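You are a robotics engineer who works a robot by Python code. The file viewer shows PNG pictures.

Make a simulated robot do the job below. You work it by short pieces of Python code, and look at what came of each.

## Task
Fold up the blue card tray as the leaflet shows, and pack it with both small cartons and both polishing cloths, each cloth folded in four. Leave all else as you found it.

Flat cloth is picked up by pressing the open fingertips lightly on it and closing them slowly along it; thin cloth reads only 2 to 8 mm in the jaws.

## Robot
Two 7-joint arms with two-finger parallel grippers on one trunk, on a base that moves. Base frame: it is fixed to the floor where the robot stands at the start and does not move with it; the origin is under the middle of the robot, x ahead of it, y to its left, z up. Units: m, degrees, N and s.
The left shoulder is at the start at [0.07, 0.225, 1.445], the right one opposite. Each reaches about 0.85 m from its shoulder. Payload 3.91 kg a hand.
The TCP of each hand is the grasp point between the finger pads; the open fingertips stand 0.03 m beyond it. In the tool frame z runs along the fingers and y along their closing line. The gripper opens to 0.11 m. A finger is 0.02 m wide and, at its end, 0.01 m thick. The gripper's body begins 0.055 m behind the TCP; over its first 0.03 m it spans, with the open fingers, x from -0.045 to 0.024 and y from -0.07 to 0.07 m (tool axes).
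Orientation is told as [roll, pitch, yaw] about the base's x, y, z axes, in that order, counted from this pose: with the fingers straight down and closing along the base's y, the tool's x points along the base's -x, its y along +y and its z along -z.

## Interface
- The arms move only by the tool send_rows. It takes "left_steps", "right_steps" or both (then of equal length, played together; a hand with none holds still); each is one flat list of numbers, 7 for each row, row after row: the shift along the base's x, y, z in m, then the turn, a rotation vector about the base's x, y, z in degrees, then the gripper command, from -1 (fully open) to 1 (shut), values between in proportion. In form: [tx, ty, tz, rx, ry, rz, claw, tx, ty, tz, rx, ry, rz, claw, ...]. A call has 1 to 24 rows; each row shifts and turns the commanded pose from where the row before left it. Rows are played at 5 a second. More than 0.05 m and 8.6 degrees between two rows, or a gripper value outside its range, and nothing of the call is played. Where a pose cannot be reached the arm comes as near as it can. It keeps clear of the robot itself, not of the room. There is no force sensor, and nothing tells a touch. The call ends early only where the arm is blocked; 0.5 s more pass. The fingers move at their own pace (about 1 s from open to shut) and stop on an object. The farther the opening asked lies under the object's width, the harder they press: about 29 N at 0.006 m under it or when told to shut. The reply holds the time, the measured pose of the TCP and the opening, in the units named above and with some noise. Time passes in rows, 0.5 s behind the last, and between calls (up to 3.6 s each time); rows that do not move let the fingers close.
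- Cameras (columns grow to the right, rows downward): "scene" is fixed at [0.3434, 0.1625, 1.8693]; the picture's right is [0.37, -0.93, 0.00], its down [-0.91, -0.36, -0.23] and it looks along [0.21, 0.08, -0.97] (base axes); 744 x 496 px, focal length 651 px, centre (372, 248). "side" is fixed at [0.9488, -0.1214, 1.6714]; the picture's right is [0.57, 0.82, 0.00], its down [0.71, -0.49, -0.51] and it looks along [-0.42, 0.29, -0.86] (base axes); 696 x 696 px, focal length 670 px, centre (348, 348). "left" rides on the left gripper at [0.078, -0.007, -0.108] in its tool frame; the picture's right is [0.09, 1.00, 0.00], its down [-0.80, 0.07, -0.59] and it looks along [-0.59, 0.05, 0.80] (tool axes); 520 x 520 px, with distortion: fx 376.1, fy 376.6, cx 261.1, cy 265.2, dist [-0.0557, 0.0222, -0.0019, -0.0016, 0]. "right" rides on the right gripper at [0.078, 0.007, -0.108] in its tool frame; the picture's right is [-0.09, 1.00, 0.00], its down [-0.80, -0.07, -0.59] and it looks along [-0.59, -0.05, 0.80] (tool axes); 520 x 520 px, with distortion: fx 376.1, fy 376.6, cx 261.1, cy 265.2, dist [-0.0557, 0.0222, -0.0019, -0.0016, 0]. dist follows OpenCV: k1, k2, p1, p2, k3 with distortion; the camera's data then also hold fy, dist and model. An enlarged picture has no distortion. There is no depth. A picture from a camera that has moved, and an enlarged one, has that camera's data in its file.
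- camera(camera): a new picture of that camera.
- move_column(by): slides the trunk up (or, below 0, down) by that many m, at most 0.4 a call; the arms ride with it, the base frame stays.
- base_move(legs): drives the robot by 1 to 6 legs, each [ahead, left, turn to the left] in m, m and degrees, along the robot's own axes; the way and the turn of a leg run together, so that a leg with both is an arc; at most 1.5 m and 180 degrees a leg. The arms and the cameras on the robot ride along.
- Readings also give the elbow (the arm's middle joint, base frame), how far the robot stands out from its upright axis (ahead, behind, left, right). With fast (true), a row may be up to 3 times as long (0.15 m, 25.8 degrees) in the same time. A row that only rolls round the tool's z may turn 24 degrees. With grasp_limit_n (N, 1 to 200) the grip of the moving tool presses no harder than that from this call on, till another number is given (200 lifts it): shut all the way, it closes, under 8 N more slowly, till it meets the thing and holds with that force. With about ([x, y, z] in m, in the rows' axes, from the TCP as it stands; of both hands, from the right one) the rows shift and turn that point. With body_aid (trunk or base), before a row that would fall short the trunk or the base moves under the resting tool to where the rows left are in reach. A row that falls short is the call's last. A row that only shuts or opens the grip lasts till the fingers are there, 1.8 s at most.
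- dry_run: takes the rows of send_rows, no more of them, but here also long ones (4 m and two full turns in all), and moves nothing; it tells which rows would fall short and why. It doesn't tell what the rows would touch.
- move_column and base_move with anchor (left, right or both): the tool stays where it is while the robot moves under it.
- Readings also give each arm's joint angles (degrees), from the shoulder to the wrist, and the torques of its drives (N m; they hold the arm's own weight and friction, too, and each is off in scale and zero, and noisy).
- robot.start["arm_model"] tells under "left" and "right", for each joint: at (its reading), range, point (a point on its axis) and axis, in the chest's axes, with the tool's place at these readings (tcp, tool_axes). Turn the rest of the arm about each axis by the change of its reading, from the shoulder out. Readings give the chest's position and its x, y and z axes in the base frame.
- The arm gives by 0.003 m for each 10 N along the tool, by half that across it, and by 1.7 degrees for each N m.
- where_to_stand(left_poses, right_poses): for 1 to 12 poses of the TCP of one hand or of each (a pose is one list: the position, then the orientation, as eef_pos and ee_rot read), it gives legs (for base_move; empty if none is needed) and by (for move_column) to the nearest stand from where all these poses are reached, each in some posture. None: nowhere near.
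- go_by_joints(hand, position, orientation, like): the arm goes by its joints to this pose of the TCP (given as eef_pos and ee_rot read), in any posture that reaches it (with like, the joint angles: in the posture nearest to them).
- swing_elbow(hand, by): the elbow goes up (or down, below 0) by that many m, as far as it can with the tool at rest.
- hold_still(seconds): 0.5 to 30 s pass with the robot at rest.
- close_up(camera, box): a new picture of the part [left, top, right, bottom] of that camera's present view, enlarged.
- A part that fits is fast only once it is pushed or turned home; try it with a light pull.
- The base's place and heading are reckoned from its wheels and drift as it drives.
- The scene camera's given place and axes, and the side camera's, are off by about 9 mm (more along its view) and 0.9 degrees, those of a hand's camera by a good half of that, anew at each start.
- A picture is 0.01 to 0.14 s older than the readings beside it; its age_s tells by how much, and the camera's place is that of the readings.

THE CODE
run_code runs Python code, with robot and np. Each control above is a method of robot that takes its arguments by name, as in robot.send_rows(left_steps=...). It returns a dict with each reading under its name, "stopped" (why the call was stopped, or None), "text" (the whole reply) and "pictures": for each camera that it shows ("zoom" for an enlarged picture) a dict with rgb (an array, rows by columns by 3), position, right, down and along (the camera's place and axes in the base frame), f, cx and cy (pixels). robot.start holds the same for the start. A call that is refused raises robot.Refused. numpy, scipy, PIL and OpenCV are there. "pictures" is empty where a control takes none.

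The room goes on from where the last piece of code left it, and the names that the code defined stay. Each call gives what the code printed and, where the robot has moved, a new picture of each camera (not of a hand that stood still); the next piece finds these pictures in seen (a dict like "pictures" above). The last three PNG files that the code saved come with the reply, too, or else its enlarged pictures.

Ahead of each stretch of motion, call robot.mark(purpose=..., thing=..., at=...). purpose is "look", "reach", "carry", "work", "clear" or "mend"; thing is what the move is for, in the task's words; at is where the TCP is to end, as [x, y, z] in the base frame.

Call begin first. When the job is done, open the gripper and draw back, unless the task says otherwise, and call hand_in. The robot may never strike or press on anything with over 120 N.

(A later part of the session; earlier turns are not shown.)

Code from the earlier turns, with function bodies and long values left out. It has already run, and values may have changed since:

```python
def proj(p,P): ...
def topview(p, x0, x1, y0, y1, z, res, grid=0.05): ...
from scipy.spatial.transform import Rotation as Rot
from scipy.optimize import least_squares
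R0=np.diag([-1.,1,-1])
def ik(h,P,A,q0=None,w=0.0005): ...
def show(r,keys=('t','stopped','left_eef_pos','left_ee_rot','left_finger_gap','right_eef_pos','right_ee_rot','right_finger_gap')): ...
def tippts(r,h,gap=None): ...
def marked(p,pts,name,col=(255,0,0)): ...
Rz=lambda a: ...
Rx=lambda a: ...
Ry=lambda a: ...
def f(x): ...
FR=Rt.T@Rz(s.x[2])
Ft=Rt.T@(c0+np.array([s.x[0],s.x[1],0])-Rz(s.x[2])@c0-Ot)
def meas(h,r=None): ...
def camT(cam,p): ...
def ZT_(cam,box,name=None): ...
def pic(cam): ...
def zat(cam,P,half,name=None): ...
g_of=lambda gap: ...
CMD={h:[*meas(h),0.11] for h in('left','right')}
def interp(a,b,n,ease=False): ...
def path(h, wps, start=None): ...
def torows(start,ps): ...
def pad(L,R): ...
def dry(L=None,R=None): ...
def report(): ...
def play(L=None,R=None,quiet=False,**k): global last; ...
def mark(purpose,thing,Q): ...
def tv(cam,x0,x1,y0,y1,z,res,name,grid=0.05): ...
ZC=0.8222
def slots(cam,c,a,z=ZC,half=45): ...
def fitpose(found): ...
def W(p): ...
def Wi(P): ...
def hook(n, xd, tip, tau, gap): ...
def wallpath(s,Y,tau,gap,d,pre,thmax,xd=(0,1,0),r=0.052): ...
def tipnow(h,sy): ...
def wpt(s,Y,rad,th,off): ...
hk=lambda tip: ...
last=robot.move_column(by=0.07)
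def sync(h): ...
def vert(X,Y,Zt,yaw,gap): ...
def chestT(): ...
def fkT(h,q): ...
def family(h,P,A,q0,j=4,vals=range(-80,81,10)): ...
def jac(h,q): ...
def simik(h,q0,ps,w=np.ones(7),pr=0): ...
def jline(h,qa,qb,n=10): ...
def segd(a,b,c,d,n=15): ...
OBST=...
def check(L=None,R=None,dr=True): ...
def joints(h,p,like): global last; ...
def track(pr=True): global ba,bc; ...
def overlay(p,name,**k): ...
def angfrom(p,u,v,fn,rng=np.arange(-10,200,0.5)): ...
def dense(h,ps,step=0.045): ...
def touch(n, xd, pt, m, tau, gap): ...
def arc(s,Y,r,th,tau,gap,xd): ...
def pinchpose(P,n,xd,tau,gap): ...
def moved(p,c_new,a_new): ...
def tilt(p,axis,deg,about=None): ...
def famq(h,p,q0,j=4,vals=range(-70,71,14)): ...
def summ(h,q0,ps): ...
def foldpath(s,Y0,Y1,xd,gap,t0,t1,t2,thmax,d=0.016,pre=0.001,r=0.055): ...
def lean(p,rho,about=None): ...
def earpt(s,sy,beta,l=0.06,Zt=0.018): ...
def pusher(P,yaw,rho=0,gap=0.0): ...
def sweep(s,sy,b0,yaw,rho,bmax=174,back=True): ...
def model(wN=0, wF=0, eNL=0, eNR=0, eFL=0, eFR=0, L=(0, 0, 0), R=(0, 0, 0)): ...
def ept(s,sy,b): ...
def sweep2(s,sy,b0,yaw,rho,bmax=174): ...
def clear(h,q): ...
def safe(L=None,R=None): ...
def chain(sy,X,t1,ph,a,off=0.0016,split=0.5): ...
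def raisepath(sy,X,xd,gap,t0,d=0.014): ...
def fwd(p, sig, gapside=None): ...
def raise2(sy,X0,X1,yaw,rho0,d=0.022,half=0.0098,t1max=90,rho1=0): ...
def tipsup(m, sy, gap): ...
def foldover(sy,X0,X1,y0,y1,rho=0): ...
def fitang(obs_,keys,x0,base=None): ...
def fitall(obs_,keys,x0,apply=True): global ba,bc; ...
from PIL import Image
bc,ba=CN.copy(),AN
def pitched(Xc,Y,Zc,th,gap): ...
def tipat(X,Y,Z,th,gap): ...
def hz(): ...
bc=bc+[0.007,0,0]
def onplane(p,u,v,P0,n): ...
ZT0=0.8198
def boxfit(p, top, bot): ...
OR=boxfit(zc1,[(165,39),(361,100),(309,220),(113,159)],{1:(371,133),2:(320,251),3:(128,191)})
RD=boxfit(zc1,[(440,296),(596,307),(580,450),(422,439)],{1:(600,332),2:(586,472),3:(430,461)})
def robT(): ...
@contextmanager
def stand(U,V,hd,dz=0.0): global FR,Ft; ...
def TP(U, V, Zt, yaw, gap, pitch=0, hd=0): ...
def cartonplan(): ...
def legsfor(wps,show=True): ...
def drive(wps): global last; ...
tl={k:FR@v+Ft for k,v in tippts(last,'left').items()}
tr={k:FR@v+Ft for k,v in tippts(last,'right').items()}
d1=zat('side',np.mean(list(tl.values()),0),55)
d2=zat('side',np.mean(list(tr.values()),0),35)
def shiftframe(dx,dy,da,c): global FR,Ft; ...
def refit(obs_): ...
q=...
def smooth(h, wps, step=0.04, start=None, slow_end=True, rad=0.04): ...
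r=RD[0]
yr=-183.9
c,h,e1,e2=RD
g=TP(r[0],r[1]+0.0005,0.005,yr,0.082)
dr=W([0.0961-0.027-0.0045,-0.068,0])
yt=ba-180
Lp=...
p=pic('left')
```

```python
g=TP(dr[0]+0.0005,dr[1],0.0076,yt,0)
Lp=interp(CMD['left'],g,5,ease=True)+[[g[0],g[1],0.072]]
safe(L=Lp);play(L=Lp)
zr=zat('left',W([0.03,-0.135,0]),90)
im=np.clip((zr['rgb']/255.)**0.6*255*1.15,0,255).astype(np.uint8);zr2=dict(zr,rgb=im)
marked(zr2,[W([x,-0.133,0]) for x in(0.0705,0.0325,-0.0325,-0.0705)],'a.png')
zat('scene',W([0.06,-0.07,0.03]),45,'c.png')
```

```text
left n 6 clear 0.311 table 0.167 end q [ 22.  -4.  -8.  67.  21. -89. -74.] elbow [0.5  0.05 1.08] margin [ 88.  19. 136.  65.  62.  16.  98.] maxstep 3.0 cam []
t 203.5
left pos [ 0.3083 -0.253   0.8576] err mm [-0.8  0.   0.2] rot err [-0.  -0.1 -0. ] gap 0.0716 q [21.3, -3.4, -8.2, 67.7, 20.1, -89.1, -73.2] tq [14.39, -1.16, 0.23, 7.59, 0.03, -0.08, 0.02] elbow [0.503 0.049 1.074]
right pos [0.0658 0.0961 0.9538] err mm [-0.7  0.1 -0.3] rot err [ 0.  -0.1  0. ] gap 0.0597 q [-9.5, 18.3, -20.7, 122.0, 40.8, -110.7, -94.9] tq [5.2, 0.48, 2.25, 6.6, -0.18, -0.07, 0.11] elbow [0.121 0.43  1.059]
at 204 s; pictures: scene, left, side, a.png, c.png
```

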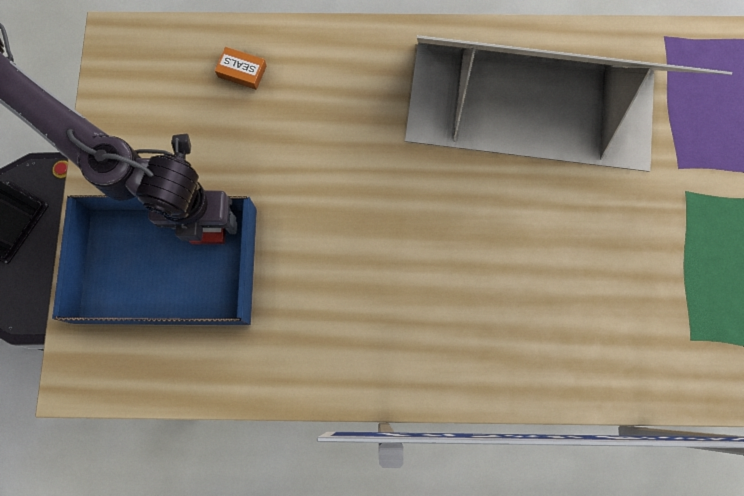

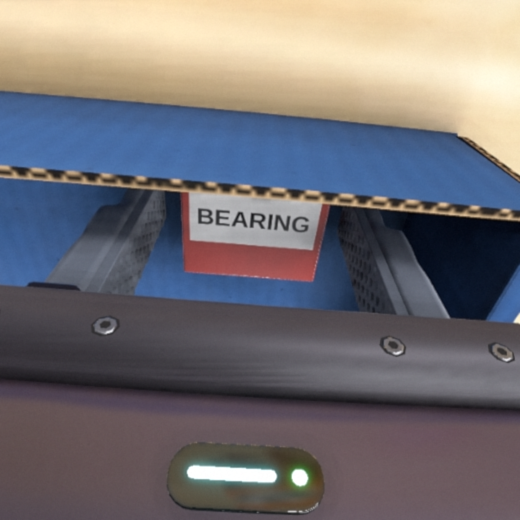

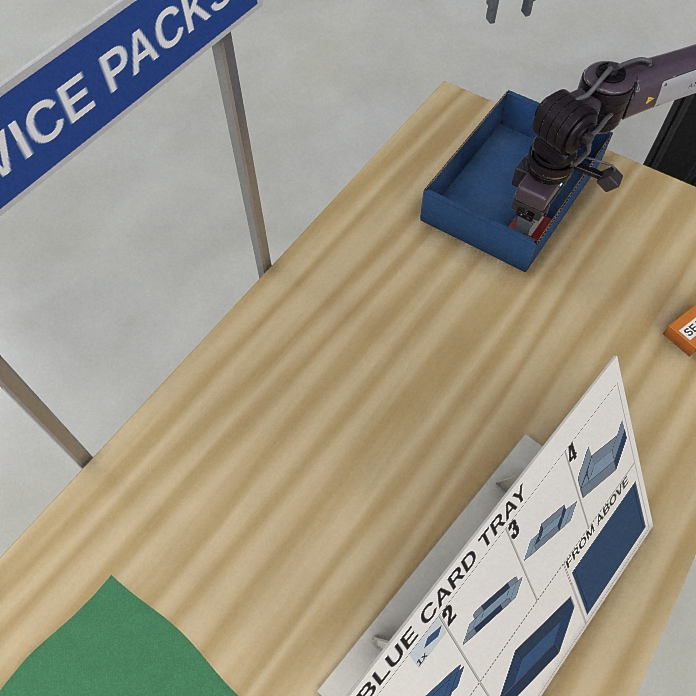

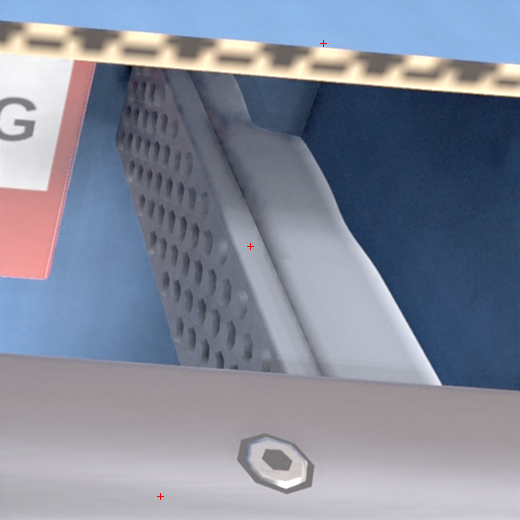

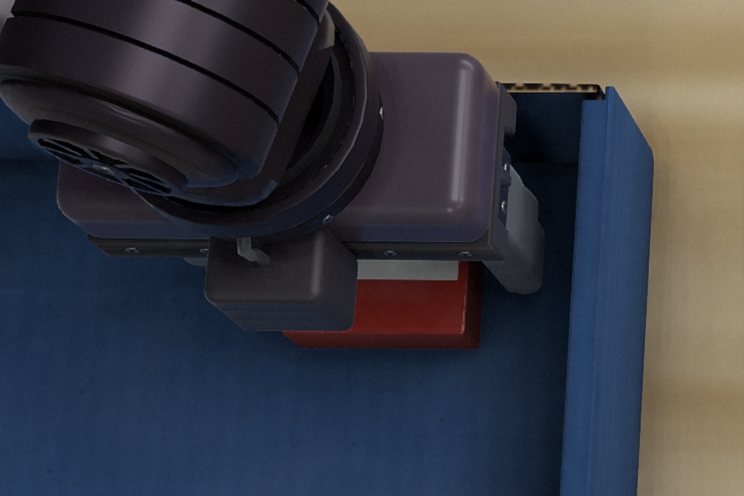

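```python
o=OR[0];yo=-198.2
Lp=smooth('left',[TP(dr[0],dr[1],0.095,yt,0.072),TP(0.40,-0.262,0.10,yt-5,0.085),TP(o[0]-0.03,o[1]+0.004,0.075,yo,0.102),TP(o[0],o[1],0.045,yo,0.102),TP(o[0],o[1],0.03,yo,0.102)],rad=0.03)
mark('reach','orange carton',TP(o[0],o[1],0.006,yo,0)[0])
safe(L=Lp);play(L=Lp)
p=pic('left');c,h,e1,e2=OR
marked(p,[c+a*e1/2+b*e2/2 for a in(1,-1) for b in(1,-1)],'a.png')
```

```text
left n 14 clear 0.218 table 0.177 end q [  10.    6.   29.   83.    6.  -95. -115.] elbow [0.58 0.07 1.06] margin [ 76.  20. 118.  52.  63.   9.  57.] maxstep 6.0 cam []
t 207.5
left pos [ 0.5995 -0.2908  0.8792] err mm [ 0.2 -0.9 -0.6] rot err [-0.  -0.1 -0.2] gap 0.1017 q [9.9, 6.2, 28.5, 83.9, 6.4, -95.4, -115.8] tq [10.45, 6.28, 0.07, 7.68, 0.02, 0.05, 0.02] elbow [0.585 0.072 1.056]
right pos [0.0667 0.0956 0.9541] err mm [ 0.2 -0.4  0. ] rot err [ 0.1 -0.1  0. ] gap 0.0597 q [-9.4, 18.2, -20.7, 121.9, 40.8, -110.7, -94.9] tq [4.79, 1.03, 2.23, 6.74, -0.16, -0.05, 0.1] elbow [0.121 0.43  1.059]
at 208 s; pictures: scene, left, side, a.png
```

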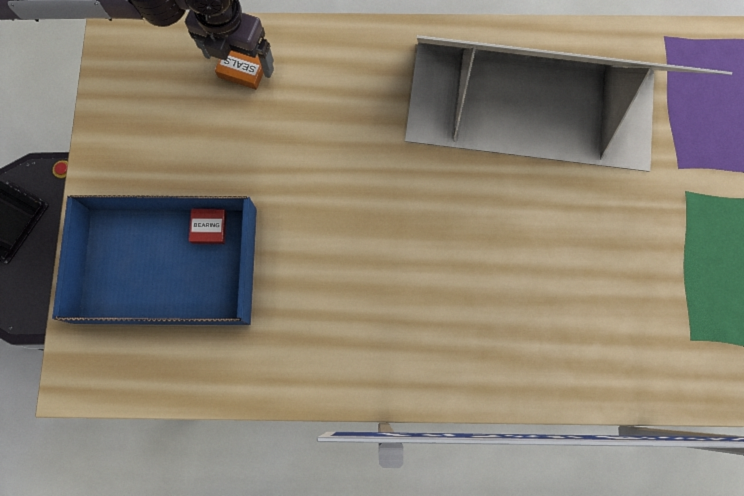

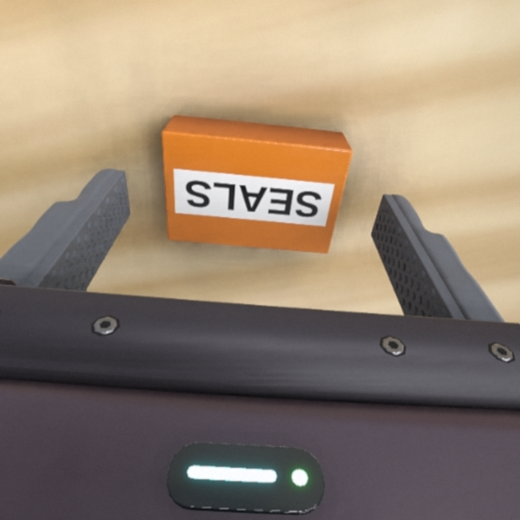

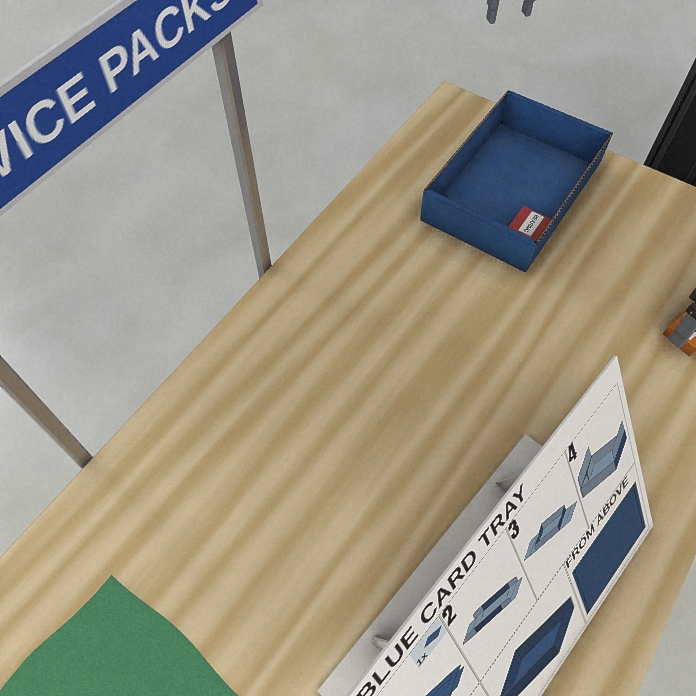

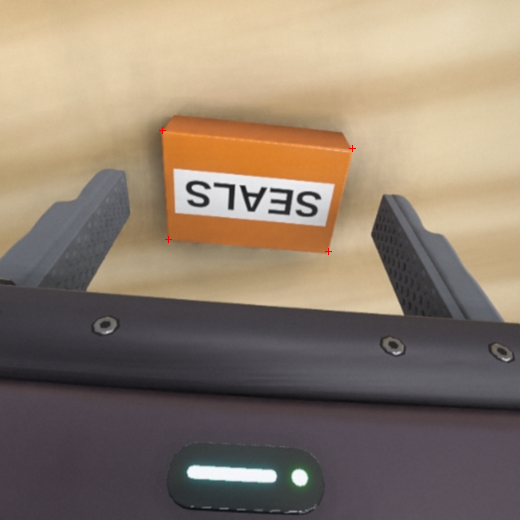

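```python
def camat(h,pose):
    p=pic(h);P,A=meas(h);D=pose[1]@A.T;q=dict(p)
    q['position']=pose[0]+D@(p['position']-P)
    for k in('right','down','along'): q[k]=D@p[k]
    return q
for X,Y in((0.065,0.0),(0.06,0.015),(0.05,0.02),(0.06,0.03)):
    w=W([X,Y,0]);q=camat('left',TP(w[0],w[1],0.10,yt,0))
    print(X,Y,proj(q,[W([x,-0.135,0]) for x in(0.07,0.033,-0.033,-0.07)]).round().tolist())
g=TP(o[0],o[1],0.006,yo,0.102)
play(L=interp(CMD['left'],g,3,ease=True)+[[g[0],g[1],0.0]],grasp_limit_n=15)
assert 0.068<last['left_finger_gap']<0.078
do=W([0.0961-0.0246-0.0045,0.068,0]);w=W([0.062,0.02,0])
Lp=smooth('left',[TP(o[0]-0.015,o[1]+0.005,0.05,yo,0),TP(0.45,-0.225,0.10,yo+9,0),TP(w[0],w[1],0.10,yt,0)])
mark('carry','orange carton',TP(do[0],do[1],0.0085,yt,0)[0])
safe(L=Lp);play(L=Lp)
zr=zat('left',W([0.0,-0.135,0]),110)
im=np.clip((zr['rgb']/255.)**0.6*255*1.15,0,255).astype(np.uint8);zr2=dict(zr,rgb=im)
marked(zr2,[W([x,-0.128,0]) for x in(0.0705,0.0325,-0.0325,-0.0705)],'a.png')
zr=zat('left',W([0.05,-0.135,0]),45)
Image.fromarray(np.clip((zr['rgb']/255.)**0.6*255*1.15,0,255).astype(np.uint8)).save('b.png')
zr=zat('left',W([0.05,0.135,0]),45)
Image.fromarray(np.clip((zr['rgb']/255.)**0.6*255*1.15,0,255).astype(np.uint8)).save('c.png')
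```

```text
0.065 0.0 [[469.0, 145.0], [447.0, 197.0], [416.0, 272.0], [401.0, 307.0]]
0.06 0.015 [[494.0, 140.0], [470.0, 193.0], [436.0, 269.0], [420.0, 304.0]]
0.05 0.02 [[509.0, 125.0], [483.0, 180.0], [447.0, 259.0], [430.0, 295.0]]
0.06 0.03 [[516.0, 142.0], [491.0, 195.0], [454.0, 270.0], [437.0, 305.0]]
t 210.1
left pos [ 0.599  -0.2906  0.8558] err mm [-0.2 -0.8 -0. ] rot err [-0.  -0.1 -0.2] gap 0.0738 q [10.0, 5.8, 28.9, 80.4, 5.8, -91.7, -115.6] tq [10.84, 6.78, 0.07, 7.62, -0.01, -0.05, 0.03] elbow [0.584 0.072 1.056]
right pos [0.0667 0.0956 0.9541] err mm [ 0.2 -0.4  0. ] rot err [ 0.1 -0.1  0. ] gap 0.0597 q [-9.4, 18.2, -20.7, 121.9, 40.8, -110.7, -94.9] tq [4.8, 0.92, 2.27, 6.74, -0.16, -0.04, 0.11] elbow [0.121 0.43  1.059]
left n 12 clear 0.220 table 0.170 end q [  11.    3.  -21.   97.   22. -108.  -63.] elbow [0.55 0.08 1.06] margin [ 71.  26. 119.  42.  62.   7.  57.] maxstep 6.0 cam []
t 213.0
left pos [ 0.3047 -0.1653  0.9501] err mm [-1.3 -0.3  0.3] rot err [-0.1 -0.3 -0. ] gap 0.0736 q [11.3, 3.2, -21.4, 97.5, 22.1, -108.1, -62.4] tq [11.4, -2.17, 1.36, 7.56, 0.1, 0.04, -0.01] elbow [0.553 0.079 1.055]
right pos [0.0656 0.096  0.9538] err mm [-0.9  0.1 -0.3] rot err [ 0.  -0.1  0. ] gap 0.0597 q [-9.4, 18.3, -20.7, 122.0, 40.8, -110.8, -94.9] tq [4.35, 0.95, 2.36, 6.95, -0.14, -0.05, 0.08] elbow [0.121 0.43  1.059]
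at 213 s; pictures: scene, left, side, a.png, b.png, c.png
```

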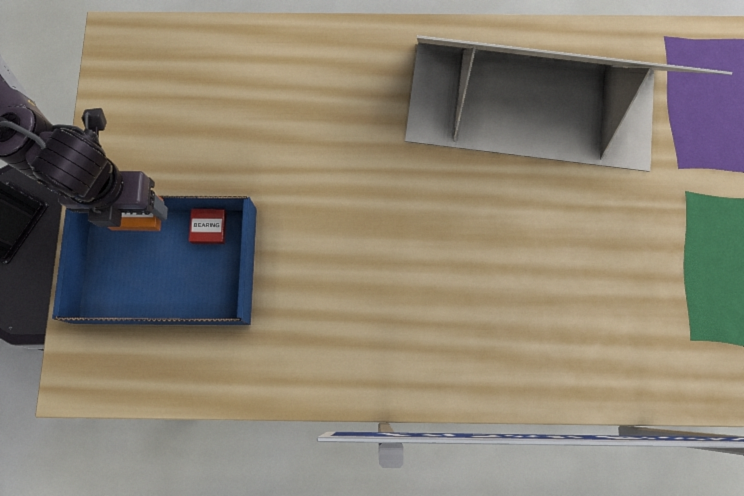

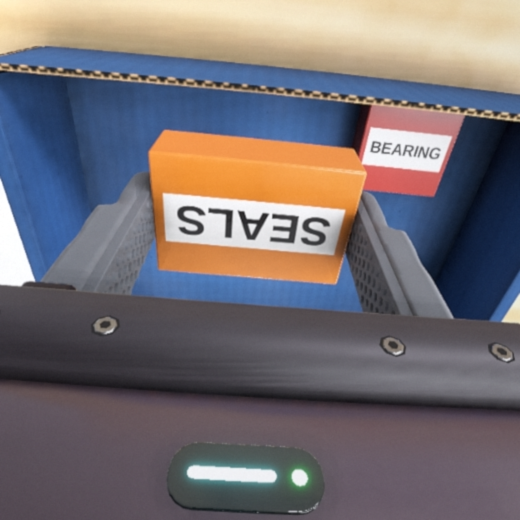

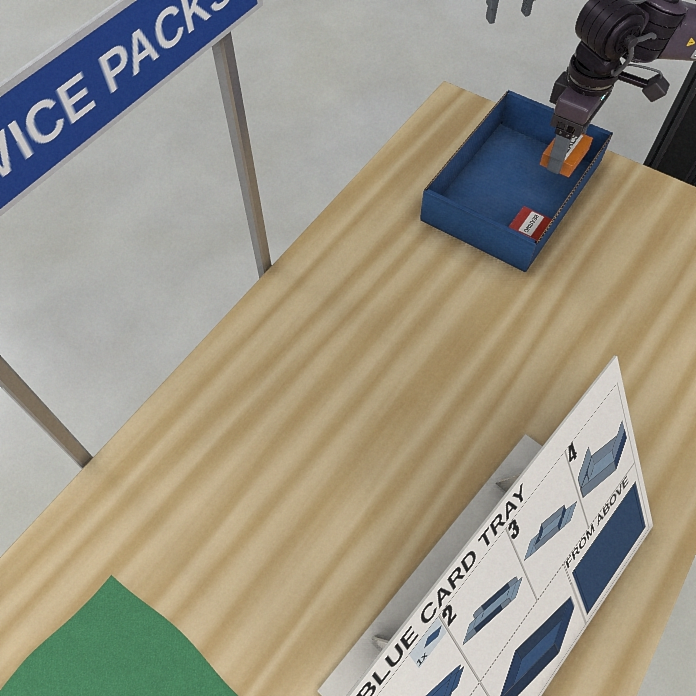

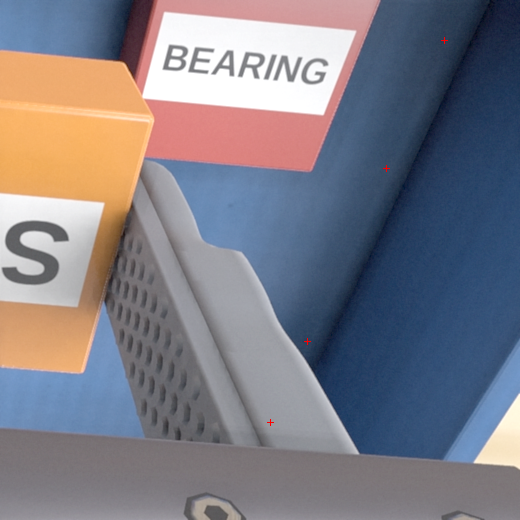

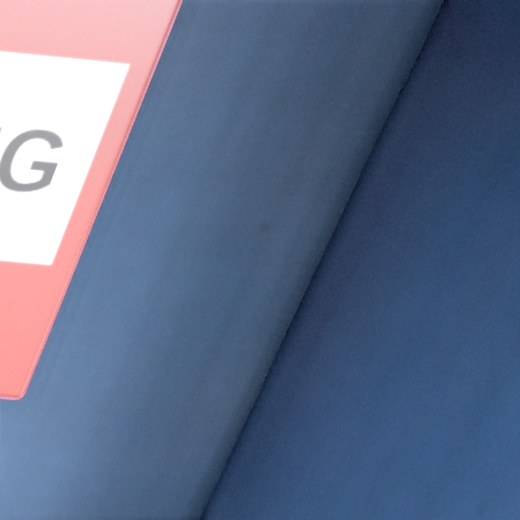

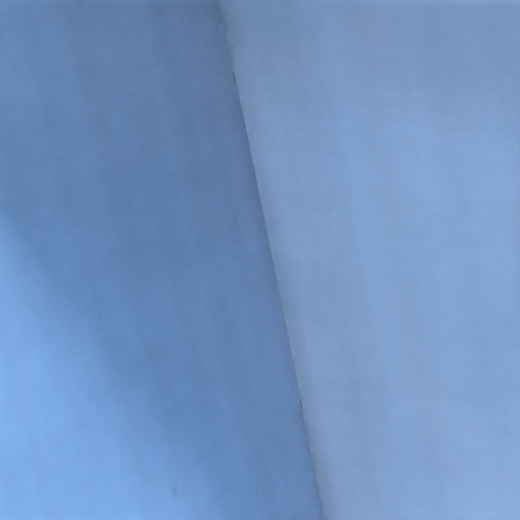

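```python
g=TP(do[0]+0.0005,do[1],0.0086,yt,0)
Lp=smooth('left',[TP(do[0]-0.002,do[1],0.085,yt,0),g],step=0.025,rad=0.02)+[[g[0],g[1],0.09]]
safe(L=Lp);play(L=Lp)
def RB(a,l,z,yaw,gap,pitch=0,roll=0):
    # TCP pose in the robot's own frame (ahead, left, height), yaw relative to its heading
    u,v,h_=robT();D=Rz(h_)
    return [np.array([u,v,z])+D@np.array([a,l,0]),D@Rx(roll)@Ry(-pitch)@Rz(yaw)@R0,gap]
def toB(P):
    u,v,h_=robT();return Rz(-h_)@(np.array(P)-[u,v,0])
print(toB(CMD['left'][0]),toB(CMD['right'][0]))
gw=W([0.015,0.140,0])
Lq=smooth('left',[TP(do[0],do[1],0.095,yt,0.09),RB(0.50,0.20,0.975,-48,0.1,15),RB(0.53,0.31,1.0,-20,0.11,30),RB(0.53,0.31,1.0,0,0.11,30)],rad=0.04)
Rq=smooth('right',[TP(gw[0]-0.03,gw[1]+0.02,0.105,ba-10,0.04),TP(gw[0],gw[1],0.09,ba,0.032),TP(gw[0],gw[1],0.018,ba,0.032)],rad=0.03)
Rq=[CMD['right']]*6+Rq
for i,(a,b) in enumerate(zip(*pad(Lq,Rq))): print(i,np.linalg.norm(a[0]-b[0]).round(2),end='; ')
check(Lq,Rq)
```

```text
left n 9 clear 0.386 table 0.163 end q [  1.   1. -22.  93.  23. -94. -63.] elbow [0.57 0.13 1.05] margin [ 67.  24. 122.  42.  60.   7. 109.] maxstep 3.0 cam []
t 216.2
left pos [ 0.3111 -0.1179  0.8582] err mm [-0.4 -0.9 -0.2] rot err [ 0.  -0.2  0.1] gap 0.0896 q [1.0, 1.3, -22.6, 93.3, 21.8, -94.0, -61.1] tq [9.12, -2.53, 0.46, 7.5, -0.03, -0.08, 0.05] elbow [0.569 0.131 1.046]
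right pos [0.0658 0.0961 0.9539] err mm [-0.7  0.1 -0.2] rot err [ 0.  -0.1  0. ] gap 0.0597 q [-9.4, 18.2, -20.7, 121.9, 40.8, -110.8, -94.9] tq [4.87, 1.02, 2.2, 6.71, -0.18, -0.05, 0.11] elbow [0.121 0.429 1.059]
[0.4331 0.1143 0.8584] [ 0.3604 -0.2021  0.9541]
0 0.33; 1 0.33; 2 0.33; 3 0.34; 4 0.37; 5 0.4; 6 0.41; 7 0.42; 8 0.41; 9 0.4; 10 0.39; 11 0.37; 12 0.34; 13 0.32; 14 0.32; 15 0.33; 16 0.33; left n 17 clear 0.242 table 0.166 end q [  9. -10.  13. 107.  39. -83. -55.] elbow [0.51 0.12 1.06] margin [ 68.  13. 122.  36.  45.   9. 106.] maxstep 6.0 cam []
right n 17 clear 0.446 table 0.170 end q [  7.  -4. -44.  86.  24. -95. -98.] elbow [0.19 0.3  1.05] margin [ 57.  19. 100.  23.  43.   4.  74.] maxstep 5.0 cam []
every row is in reach
at 216 s; pictures: scene, left, side
```

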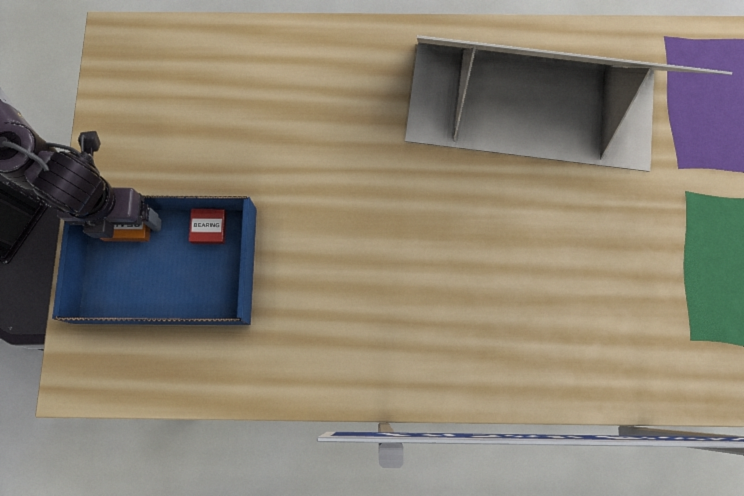

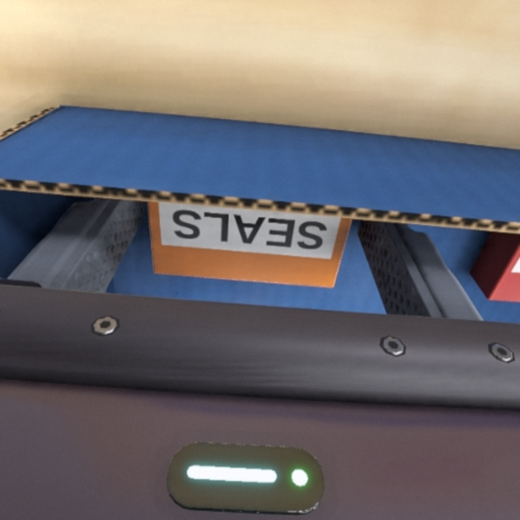

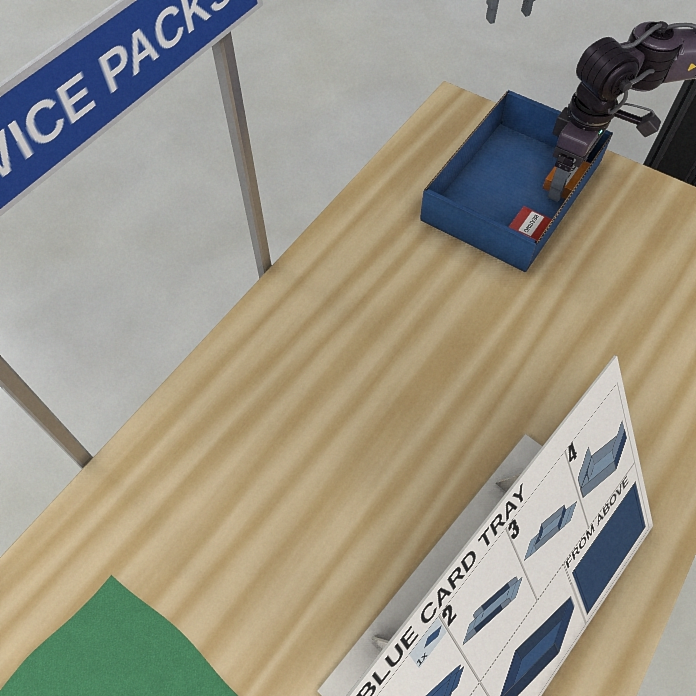

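```python
Lq=smooth('left',[TP(do[0],do[1],0.095,yt,0.09),RB(0.49,0.18,0.975,-45,0.1,14),RB(0.54,0.24,1.01,-15,0.11,30),RB(0.54,0.24,1.01,0,0.11,30)],rad=0.04)
for i,(a,b) in enumerate(zip(*pad(Lq,Rq))): print(np.linalg.norm(a[0]-b[0]).round(2),end='; ')
print(summ('left',last['left_joint angles'],Lq))
safe(Lq,Rq)
mark('reach','tray: take it along to the cloths',Rq[-1][0])
play(Lq,Rq)
```

```text
0.33; 0.33; 0.33; 0.34; 0.36; 0.38; 0.39; 0.38; 0.36; 0.35; 0.33; 0.31; 0.28; 0.27; 0.27; 0.28; 0.29; q0 [  1   1 -23  93  22 -94 -61] end [  7  -4  -4 108  44 -83 -41] J2 -4..6 J6 -107..-83 J5 22..44 margin 8 clear 0.28 step 5
left n 17 clear 0.283 table 0.166 end q [  7.  -4.  -4. 108.  44. -83. -41.] elbow [0.54 0.11 1.05] margin [ 68.  19. 122.  35.  40.   8. 111.] maxstep 5.0 cam []
right n 17 clear 0.446 table 0.170 end q [  7.  -4. -44.  86.  24. -95. -98.] elbow [0.19 0.3  1.05] margin [ 57.  19. 100.  23.  43.   4.  74.] maxstep 5.0 cam []
t 220.6
left pos [ 0.3719 -0.2706  1.0096] err mm [-0.3 -0.2 -0.4] rot err [-0.  -0.3 -0.1] gap 0.1085 q [6.8, -2.4, -5.2, 108.6, 45.2, -83.7, -41.3] tq [10.25, 0.23, -0.1, 7.44, -0.28, 0.36, 0.01] elbow [0.543 0.109 1.05 ]
right pos [ 0.2585 -0.0446  0.8679] err mm [-0.5  0.4  0.1] rot err [-0.1 -0.   0.1] gap 0.0326 q [6.1, -3.3, -43.9, 88.0, 22.4, -94.7, -96.6] tq [7.2, -6.35, 0.71, 7.53, -0.21, -0.06, 0.09] elbow [0.19  0.308 1.05 ]
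at 221 s; pictures: scene, right, left, side
```

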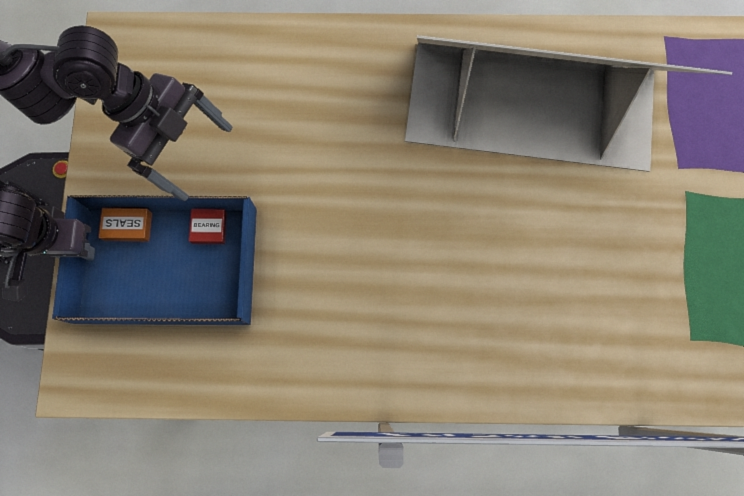

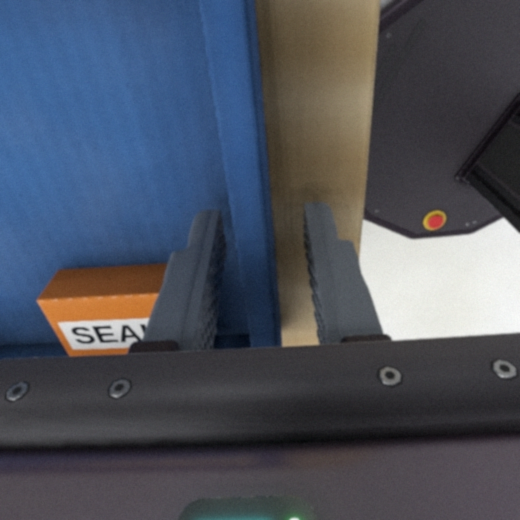

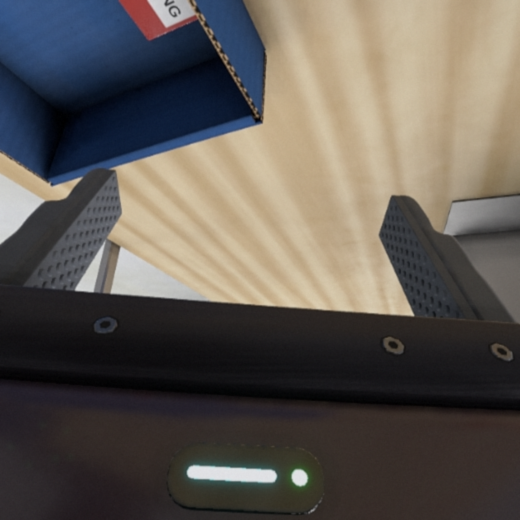

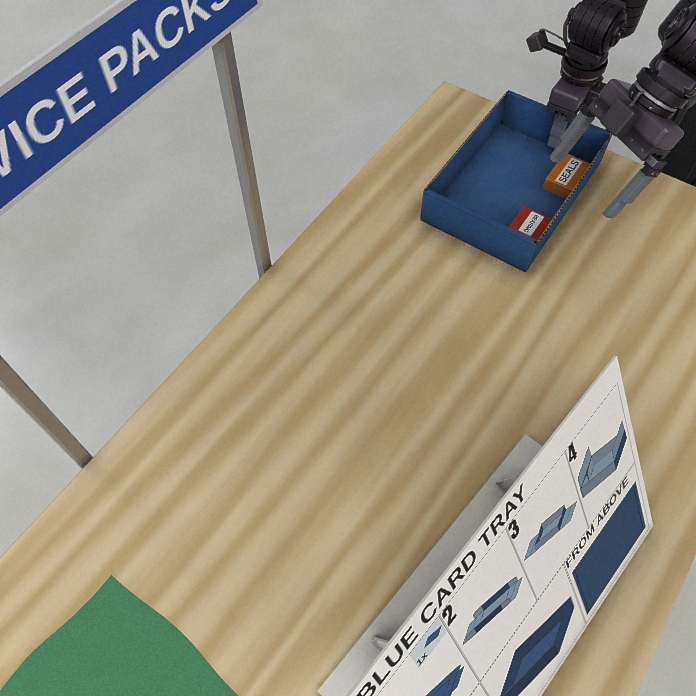

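```python
zr=zat('left',W([0.0,-0.135,0.01]),125)
im=np.clip((zr['rgb']/255.)**0.55*255*1.15,0,255).astype(np.uint8)
marked(dict(zr,rgb=im),[W([x,-0.125,0]) for x in(0.0705,0.0325,-0.0325,-0.0705)],'a.png')
g=CMD['right'];up=[g[0]+[0,0,0.035],g[1],0.0]
mark('carry','tray with cartons: to the cloths',up[0])
play(R=[[g[0],g[1],0.0]],grasp_limit_n=200)
P,A=meas('right');GRIP=(A.T@(bc+[0,0,ZC]-P),A.T@Rz(ba))
play(R=interp(CMD['right'],up,4,ease=True))
p=zat('side',W([0,0,0.06]),110);bc[2]=0.035;overlay(p,'b.png');bc[2]=0
```

```text
t 221.6
left pos [ 0.372  -0.271   1.0095] err mm [-0.2 -0.5 -0.5] rot err [-0.  -0.3 -0.2] gap 0.1085 q [6.8, -2.5, -5.1, 108.5, 45.1, -83.7, -41.4] tq [10.86, -0.6, -0.2, 7.16, -0.37, 0.36, 0.04] elbow [0.542 0.11  1.05 ]
right pos [ 0.2586 -0.0447  0.8682] err mm [-0.4  0.3  0.4] rot err [-0.1 -0.   0.1] gap 0.009 q [6.2, -3.3, -43.9, 88.0, 22.4, -94.8, -96.6] tq [7.27, -6.99, 0.97, 7.5, -0.22, 0.02, 0.07] elbow [0.19  0.308 1.05 ]
t 223.1
left pos [ 0.372  -0.2711  1.0094] err mm [-0.2 -0.7 -0.6] rot err [-0.  -0.3 -0.1] gap 0.1085 q [6.8, -2.5, -5.1, 108.6, 45.1, -83.7, -41.4] tq [10.39, -0.18, -0.25, 7.53, -0.32, 0.32, 0.0] elbow [0.542 0.11  1.05 ]
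right pos [ 0.2587 -0.0445  0.9031] err mm [-0.3  0.5  0.3] rot err [ 0.3 -0.2  0.1] gap 0.009 q [7.8, -2.3, -45.0, 92.9, 22.1, -100.9, -95.1] tq [9.58, -7.02, 0.89, 8.72, -0.05, 0.24, 0.13] elbow [0.182 0.303 1.05 ]
at 223 s; pictures: scene, right, side, a.png, b.png
```

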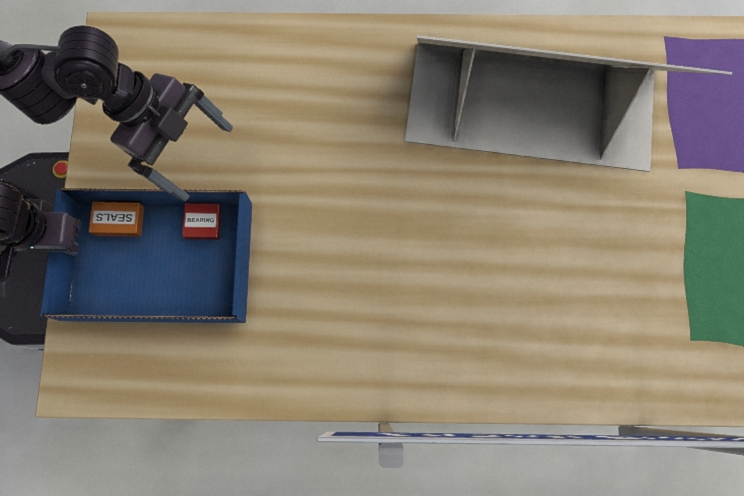

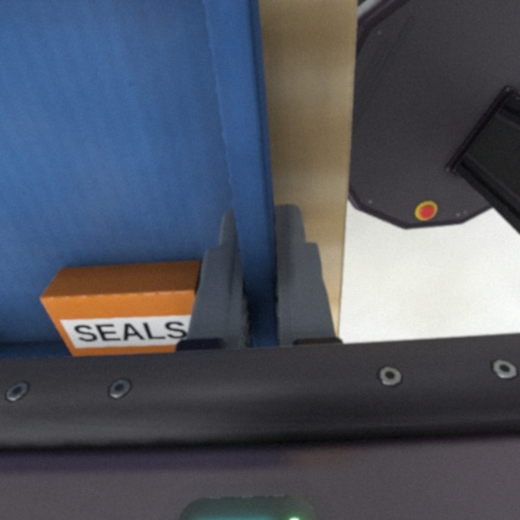

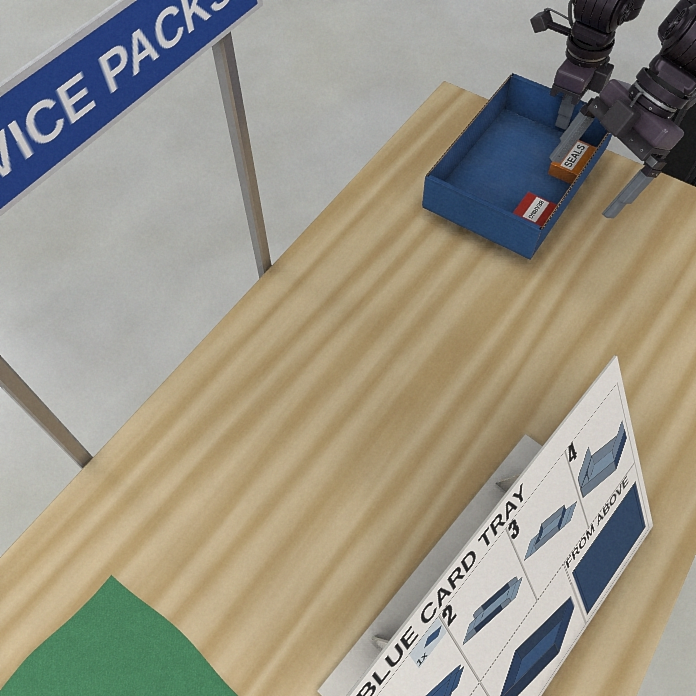

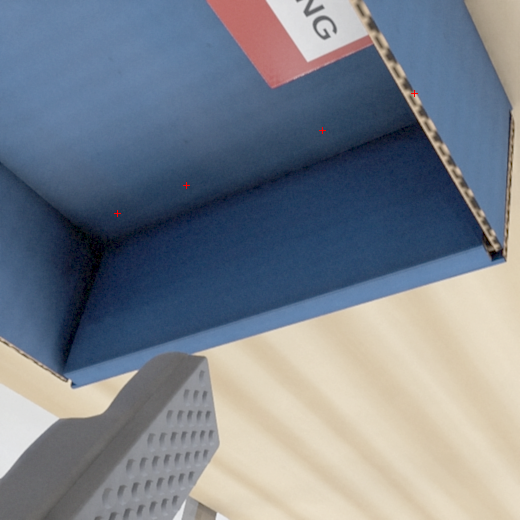

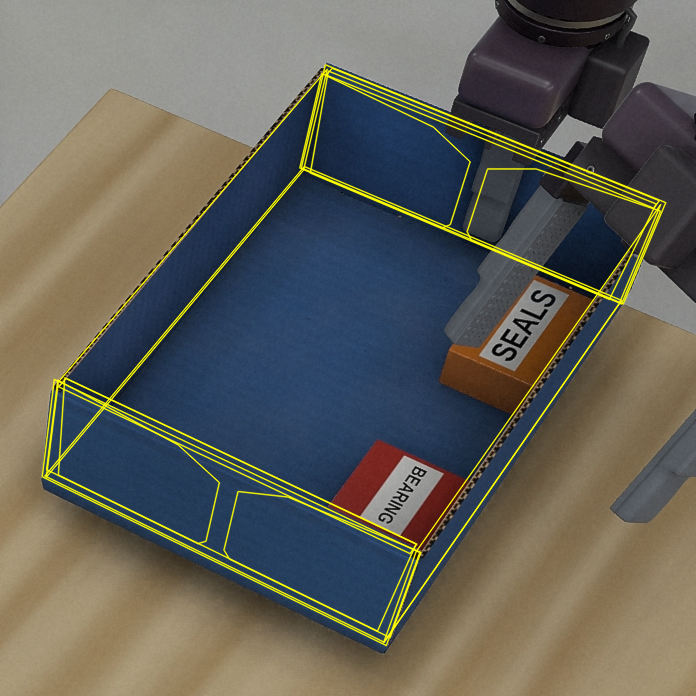

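```python
zs1=zat('side',W([-0.0515,0.137,0.035]),14);Image.fromarray(zs1['rgb']).save('a.png')
Rq=smooth('right',[RB(0.41,-0.22,0.912,180,0.0)],step=0.03)
safe(R=Rq);play(R=Rq)
def traypose():
    P,A=meas('right');c=P+A@GRIP[0];R_=A@GRIP[1];return c,np.degrees(np.arctan2(R_[1,0],R_[0,0]))
c,a=traypose();print(c,a,toB(c))
legs,pts=legsfor([(0.0,0.34,-100),(-0.52,-0.25,-90),(-0.52,-1.0,-90)])
```

```text
right n 12 clear 0.451 table 0.164 end q [  -7.   -2.    2.  109.   -9. -102. -174.] elbow [0.2  0.37 1.04] margin [ 59.  21. 104.  35.  64.  13.  -2.] maxstep 8.0 cam []
Traceback (most recent call last):
  File "code135", line 3, in <module>
    safe(R=Rq);play(R=Rq)
    ~~~~^^^^^^
  File "code61", line 8, in safe
    assert check(L,R,dr=False)
           ~~~~~^^^^^^^^^^^^^^
AssertionError
at 223 s; pictures: a.png
```

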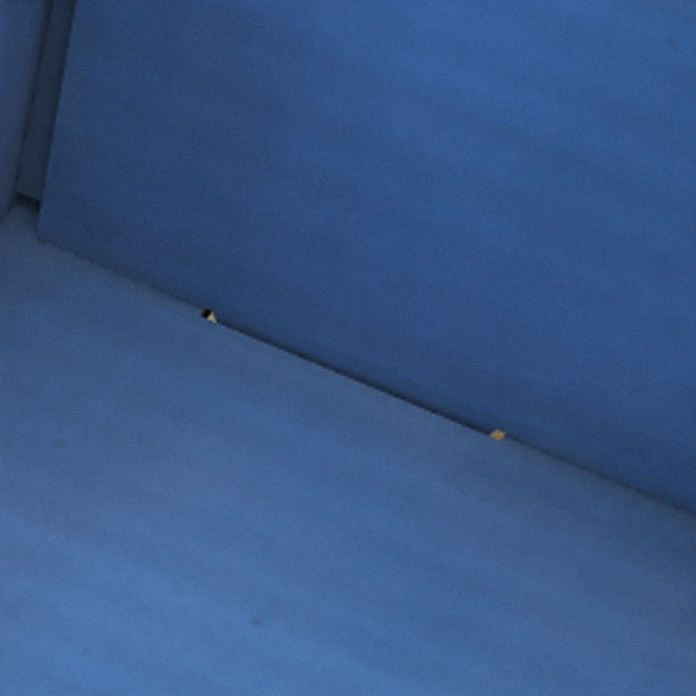

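```python
Rq=smooth('right',[RB(0.40,-0.14,0.912,172,0.0)],step=0.03)
safe(R=Rq);play(R=Rq)
def traypose():
    P,A=meas('right');c=P+A@GRIP[0];R_=A@GRIP[1];return c,np.degrees(np.arctan2(R_[1,0],R_[0,0]))
c,a=traypose();print(c,a,toB(c))
wps=[(-0.05,0.36,-110),(-0.55,-0.05,-92),(-0.55,-0.55,-90)]
legs,pts=legsfor(wps)
# clearance of the left hand, elbow and tray from the sign's posts and board
def sweepclear(pts):
    body=[]
    for h in('left','right'):
        P,A,js=fkT(h,last[h+'_joint angles']);body+=[(toB(js[1]),.07),(toB(js[3]),.07),(toB((js[3]+js[5])/2),.06),(toB(js[5]),.08),(toB(P-0.06*A[:,2]),.085),(toB(P+0.03*A[:,2]),.07)]
    if HOLD:
        c,a=traypose();body+=[(toB(c+Rz(a)@[x,y,0.07]),0.0) for x in(.1,-.1) for y in(.146,-.146)]
    best=(9,)
    for u,v,h_ in pts:
        for b,r in body:
            w=Rz(h_)@b+[u,v,0]
            for c0,c1,r2 in OBST:
                d=segd(w,w+1e-4,c0,c1)-r-r2
                if d<best[0]: best=(round(d,3),round(u,2),round(v,2),round(h_),b.round(2))
    return best
HOLD=True
print(sweepclear(pts))
```

```text
right n 10 clear 0.452 table 0.164 end q [  -7.    1.  -13.  109.   -4. -102. -155.] elbow [0.19 0.38 1.04] margin [ 59.  21. 104.  35.  64.  13.  17.] maxstep 8.0 cam []
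t 225.6
left pos [ 0.3714 -0.2707  1.0096] err mm [-0.8 -0.3 -0.4] rot err [-0.  -0.3 -0.2] gap 0.1085 q [6.8, -2.6, -5.0, 108.5, 45.0, -83.6, -41.5] tq [10.92, 0.26, -0.37, 7.21, -0.35, 0.37, 0.03] elbow [0.542 0.11  1.05 ]
right pos [0.1016 0.0331 0.9123] err mm [-1.1  1.3  0.3] rot err [-0.2  0.5 -0.3] gap 0.009 q [-7.3, 1.8, -13.8, 110.0, -2.1, -101.9, -155.7] tq [7.16, -2.08, 0.5, 7.98, -0.17, 0.02, 0.05] elbow [0.189 0.383 1.045]
[ 0.2053 -0.062   0.8655] 53.59999930450081 [ 0.4345 -0.0053  0.8655]
legs [[0.152, -0.441, 8.049], [0.5, -0.414, 18.0], [0.5, 0.009, 2.0]] min dist to table 0.323
(np.float64(0.13), np.float64(-0.32), np.float64(0.17), -101, array([0.55, 0.24, 0.99]))
at 226 s; pictures: scene, right, side
```

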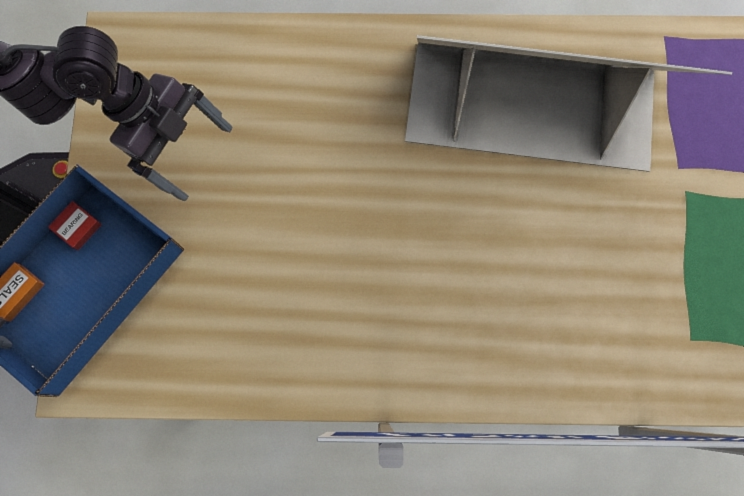

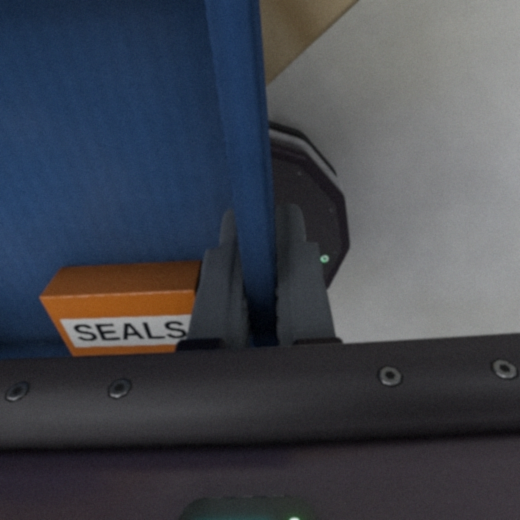

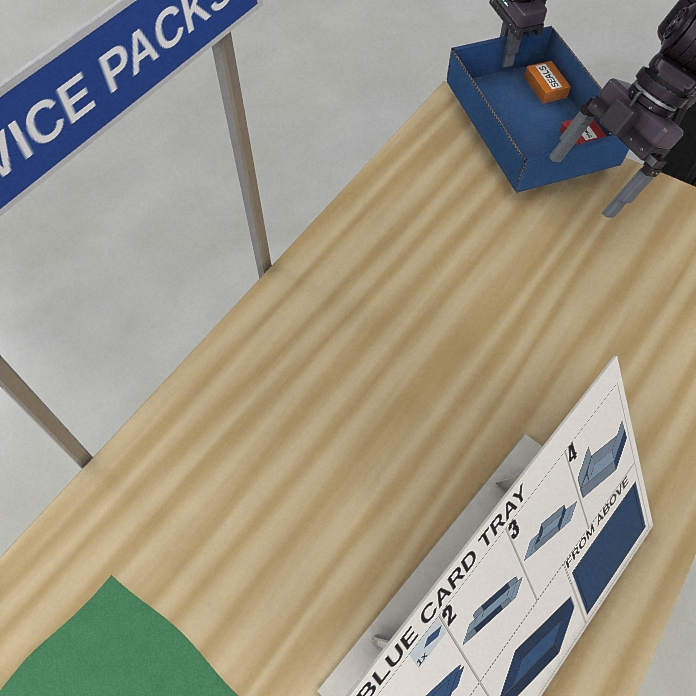

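```python
wps=[(-0.10,0.37,-118),(-0.45,0.16,-105),(-0.56,-0.62,-90)]
legs,pts=legsfor(wps);print(sweepclear(pts))
mark('carry','tray with cartons: to the cloths',[0.68,-1.41,0.87])
drive(wps)
p=pic('left');Image.fromarray(p['rgb'][::-1,::-1]).resize((1040,1040),Image.BICUBIC).save('a.png')
Image.fromarray(topview(p,-1.4,1.0,-3.2,-1.0,0.0,0.003,0.2)).save('b.png')
```

```text
legs [[0.197, -0.478, 0.049], [0.324, -0.249, 13.0], [0.79, -0.007, 15.0]] min dist to table 0.322
(np.float64(0.217), np.float64(0.05), np.float64(0.35), -118, array([0.55, 0.24, 0.99]))
legs [[0.197, -0.478, 0.049], [0.324, -0.249, 13.0], [0.79, -0.007, 15.0]] min dist to table 0.322
stopped None t 235.4 at [ -0.551  -0.623 -88.449]
left pos [-0.2974 -1.1564  1.0092] err mm [-0.5 -0.6 -0.4] rot err [ 0.1 -0.3 -0.2] gap 0.1085 q [6.6, -2.5, -5.1, 108.8, 45.1, -83.6, -41.5] tq [9.76, 0.14, -0.64, 7.69, -0.23, 0.28, 0.05] elbow [-0.337 -0.739  1.05 ]
right pos [-0.6824 -1.0257  0.9117] err mm [-1.6  0.6  0.3] rot err [-0.5  0.4 -0.3] gap 0.009 q [-7.3, 1.1, -13.1, 109.8, -2.3, -102.5, -156.5] tq [6.09, -2.67, 0.2, 8.5, -0.1, 0.06, 0.07] elbow [-0.775 -0.678  1.045]
at 235 s; pictures: scene, right, left, side, a.png, b.png
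```

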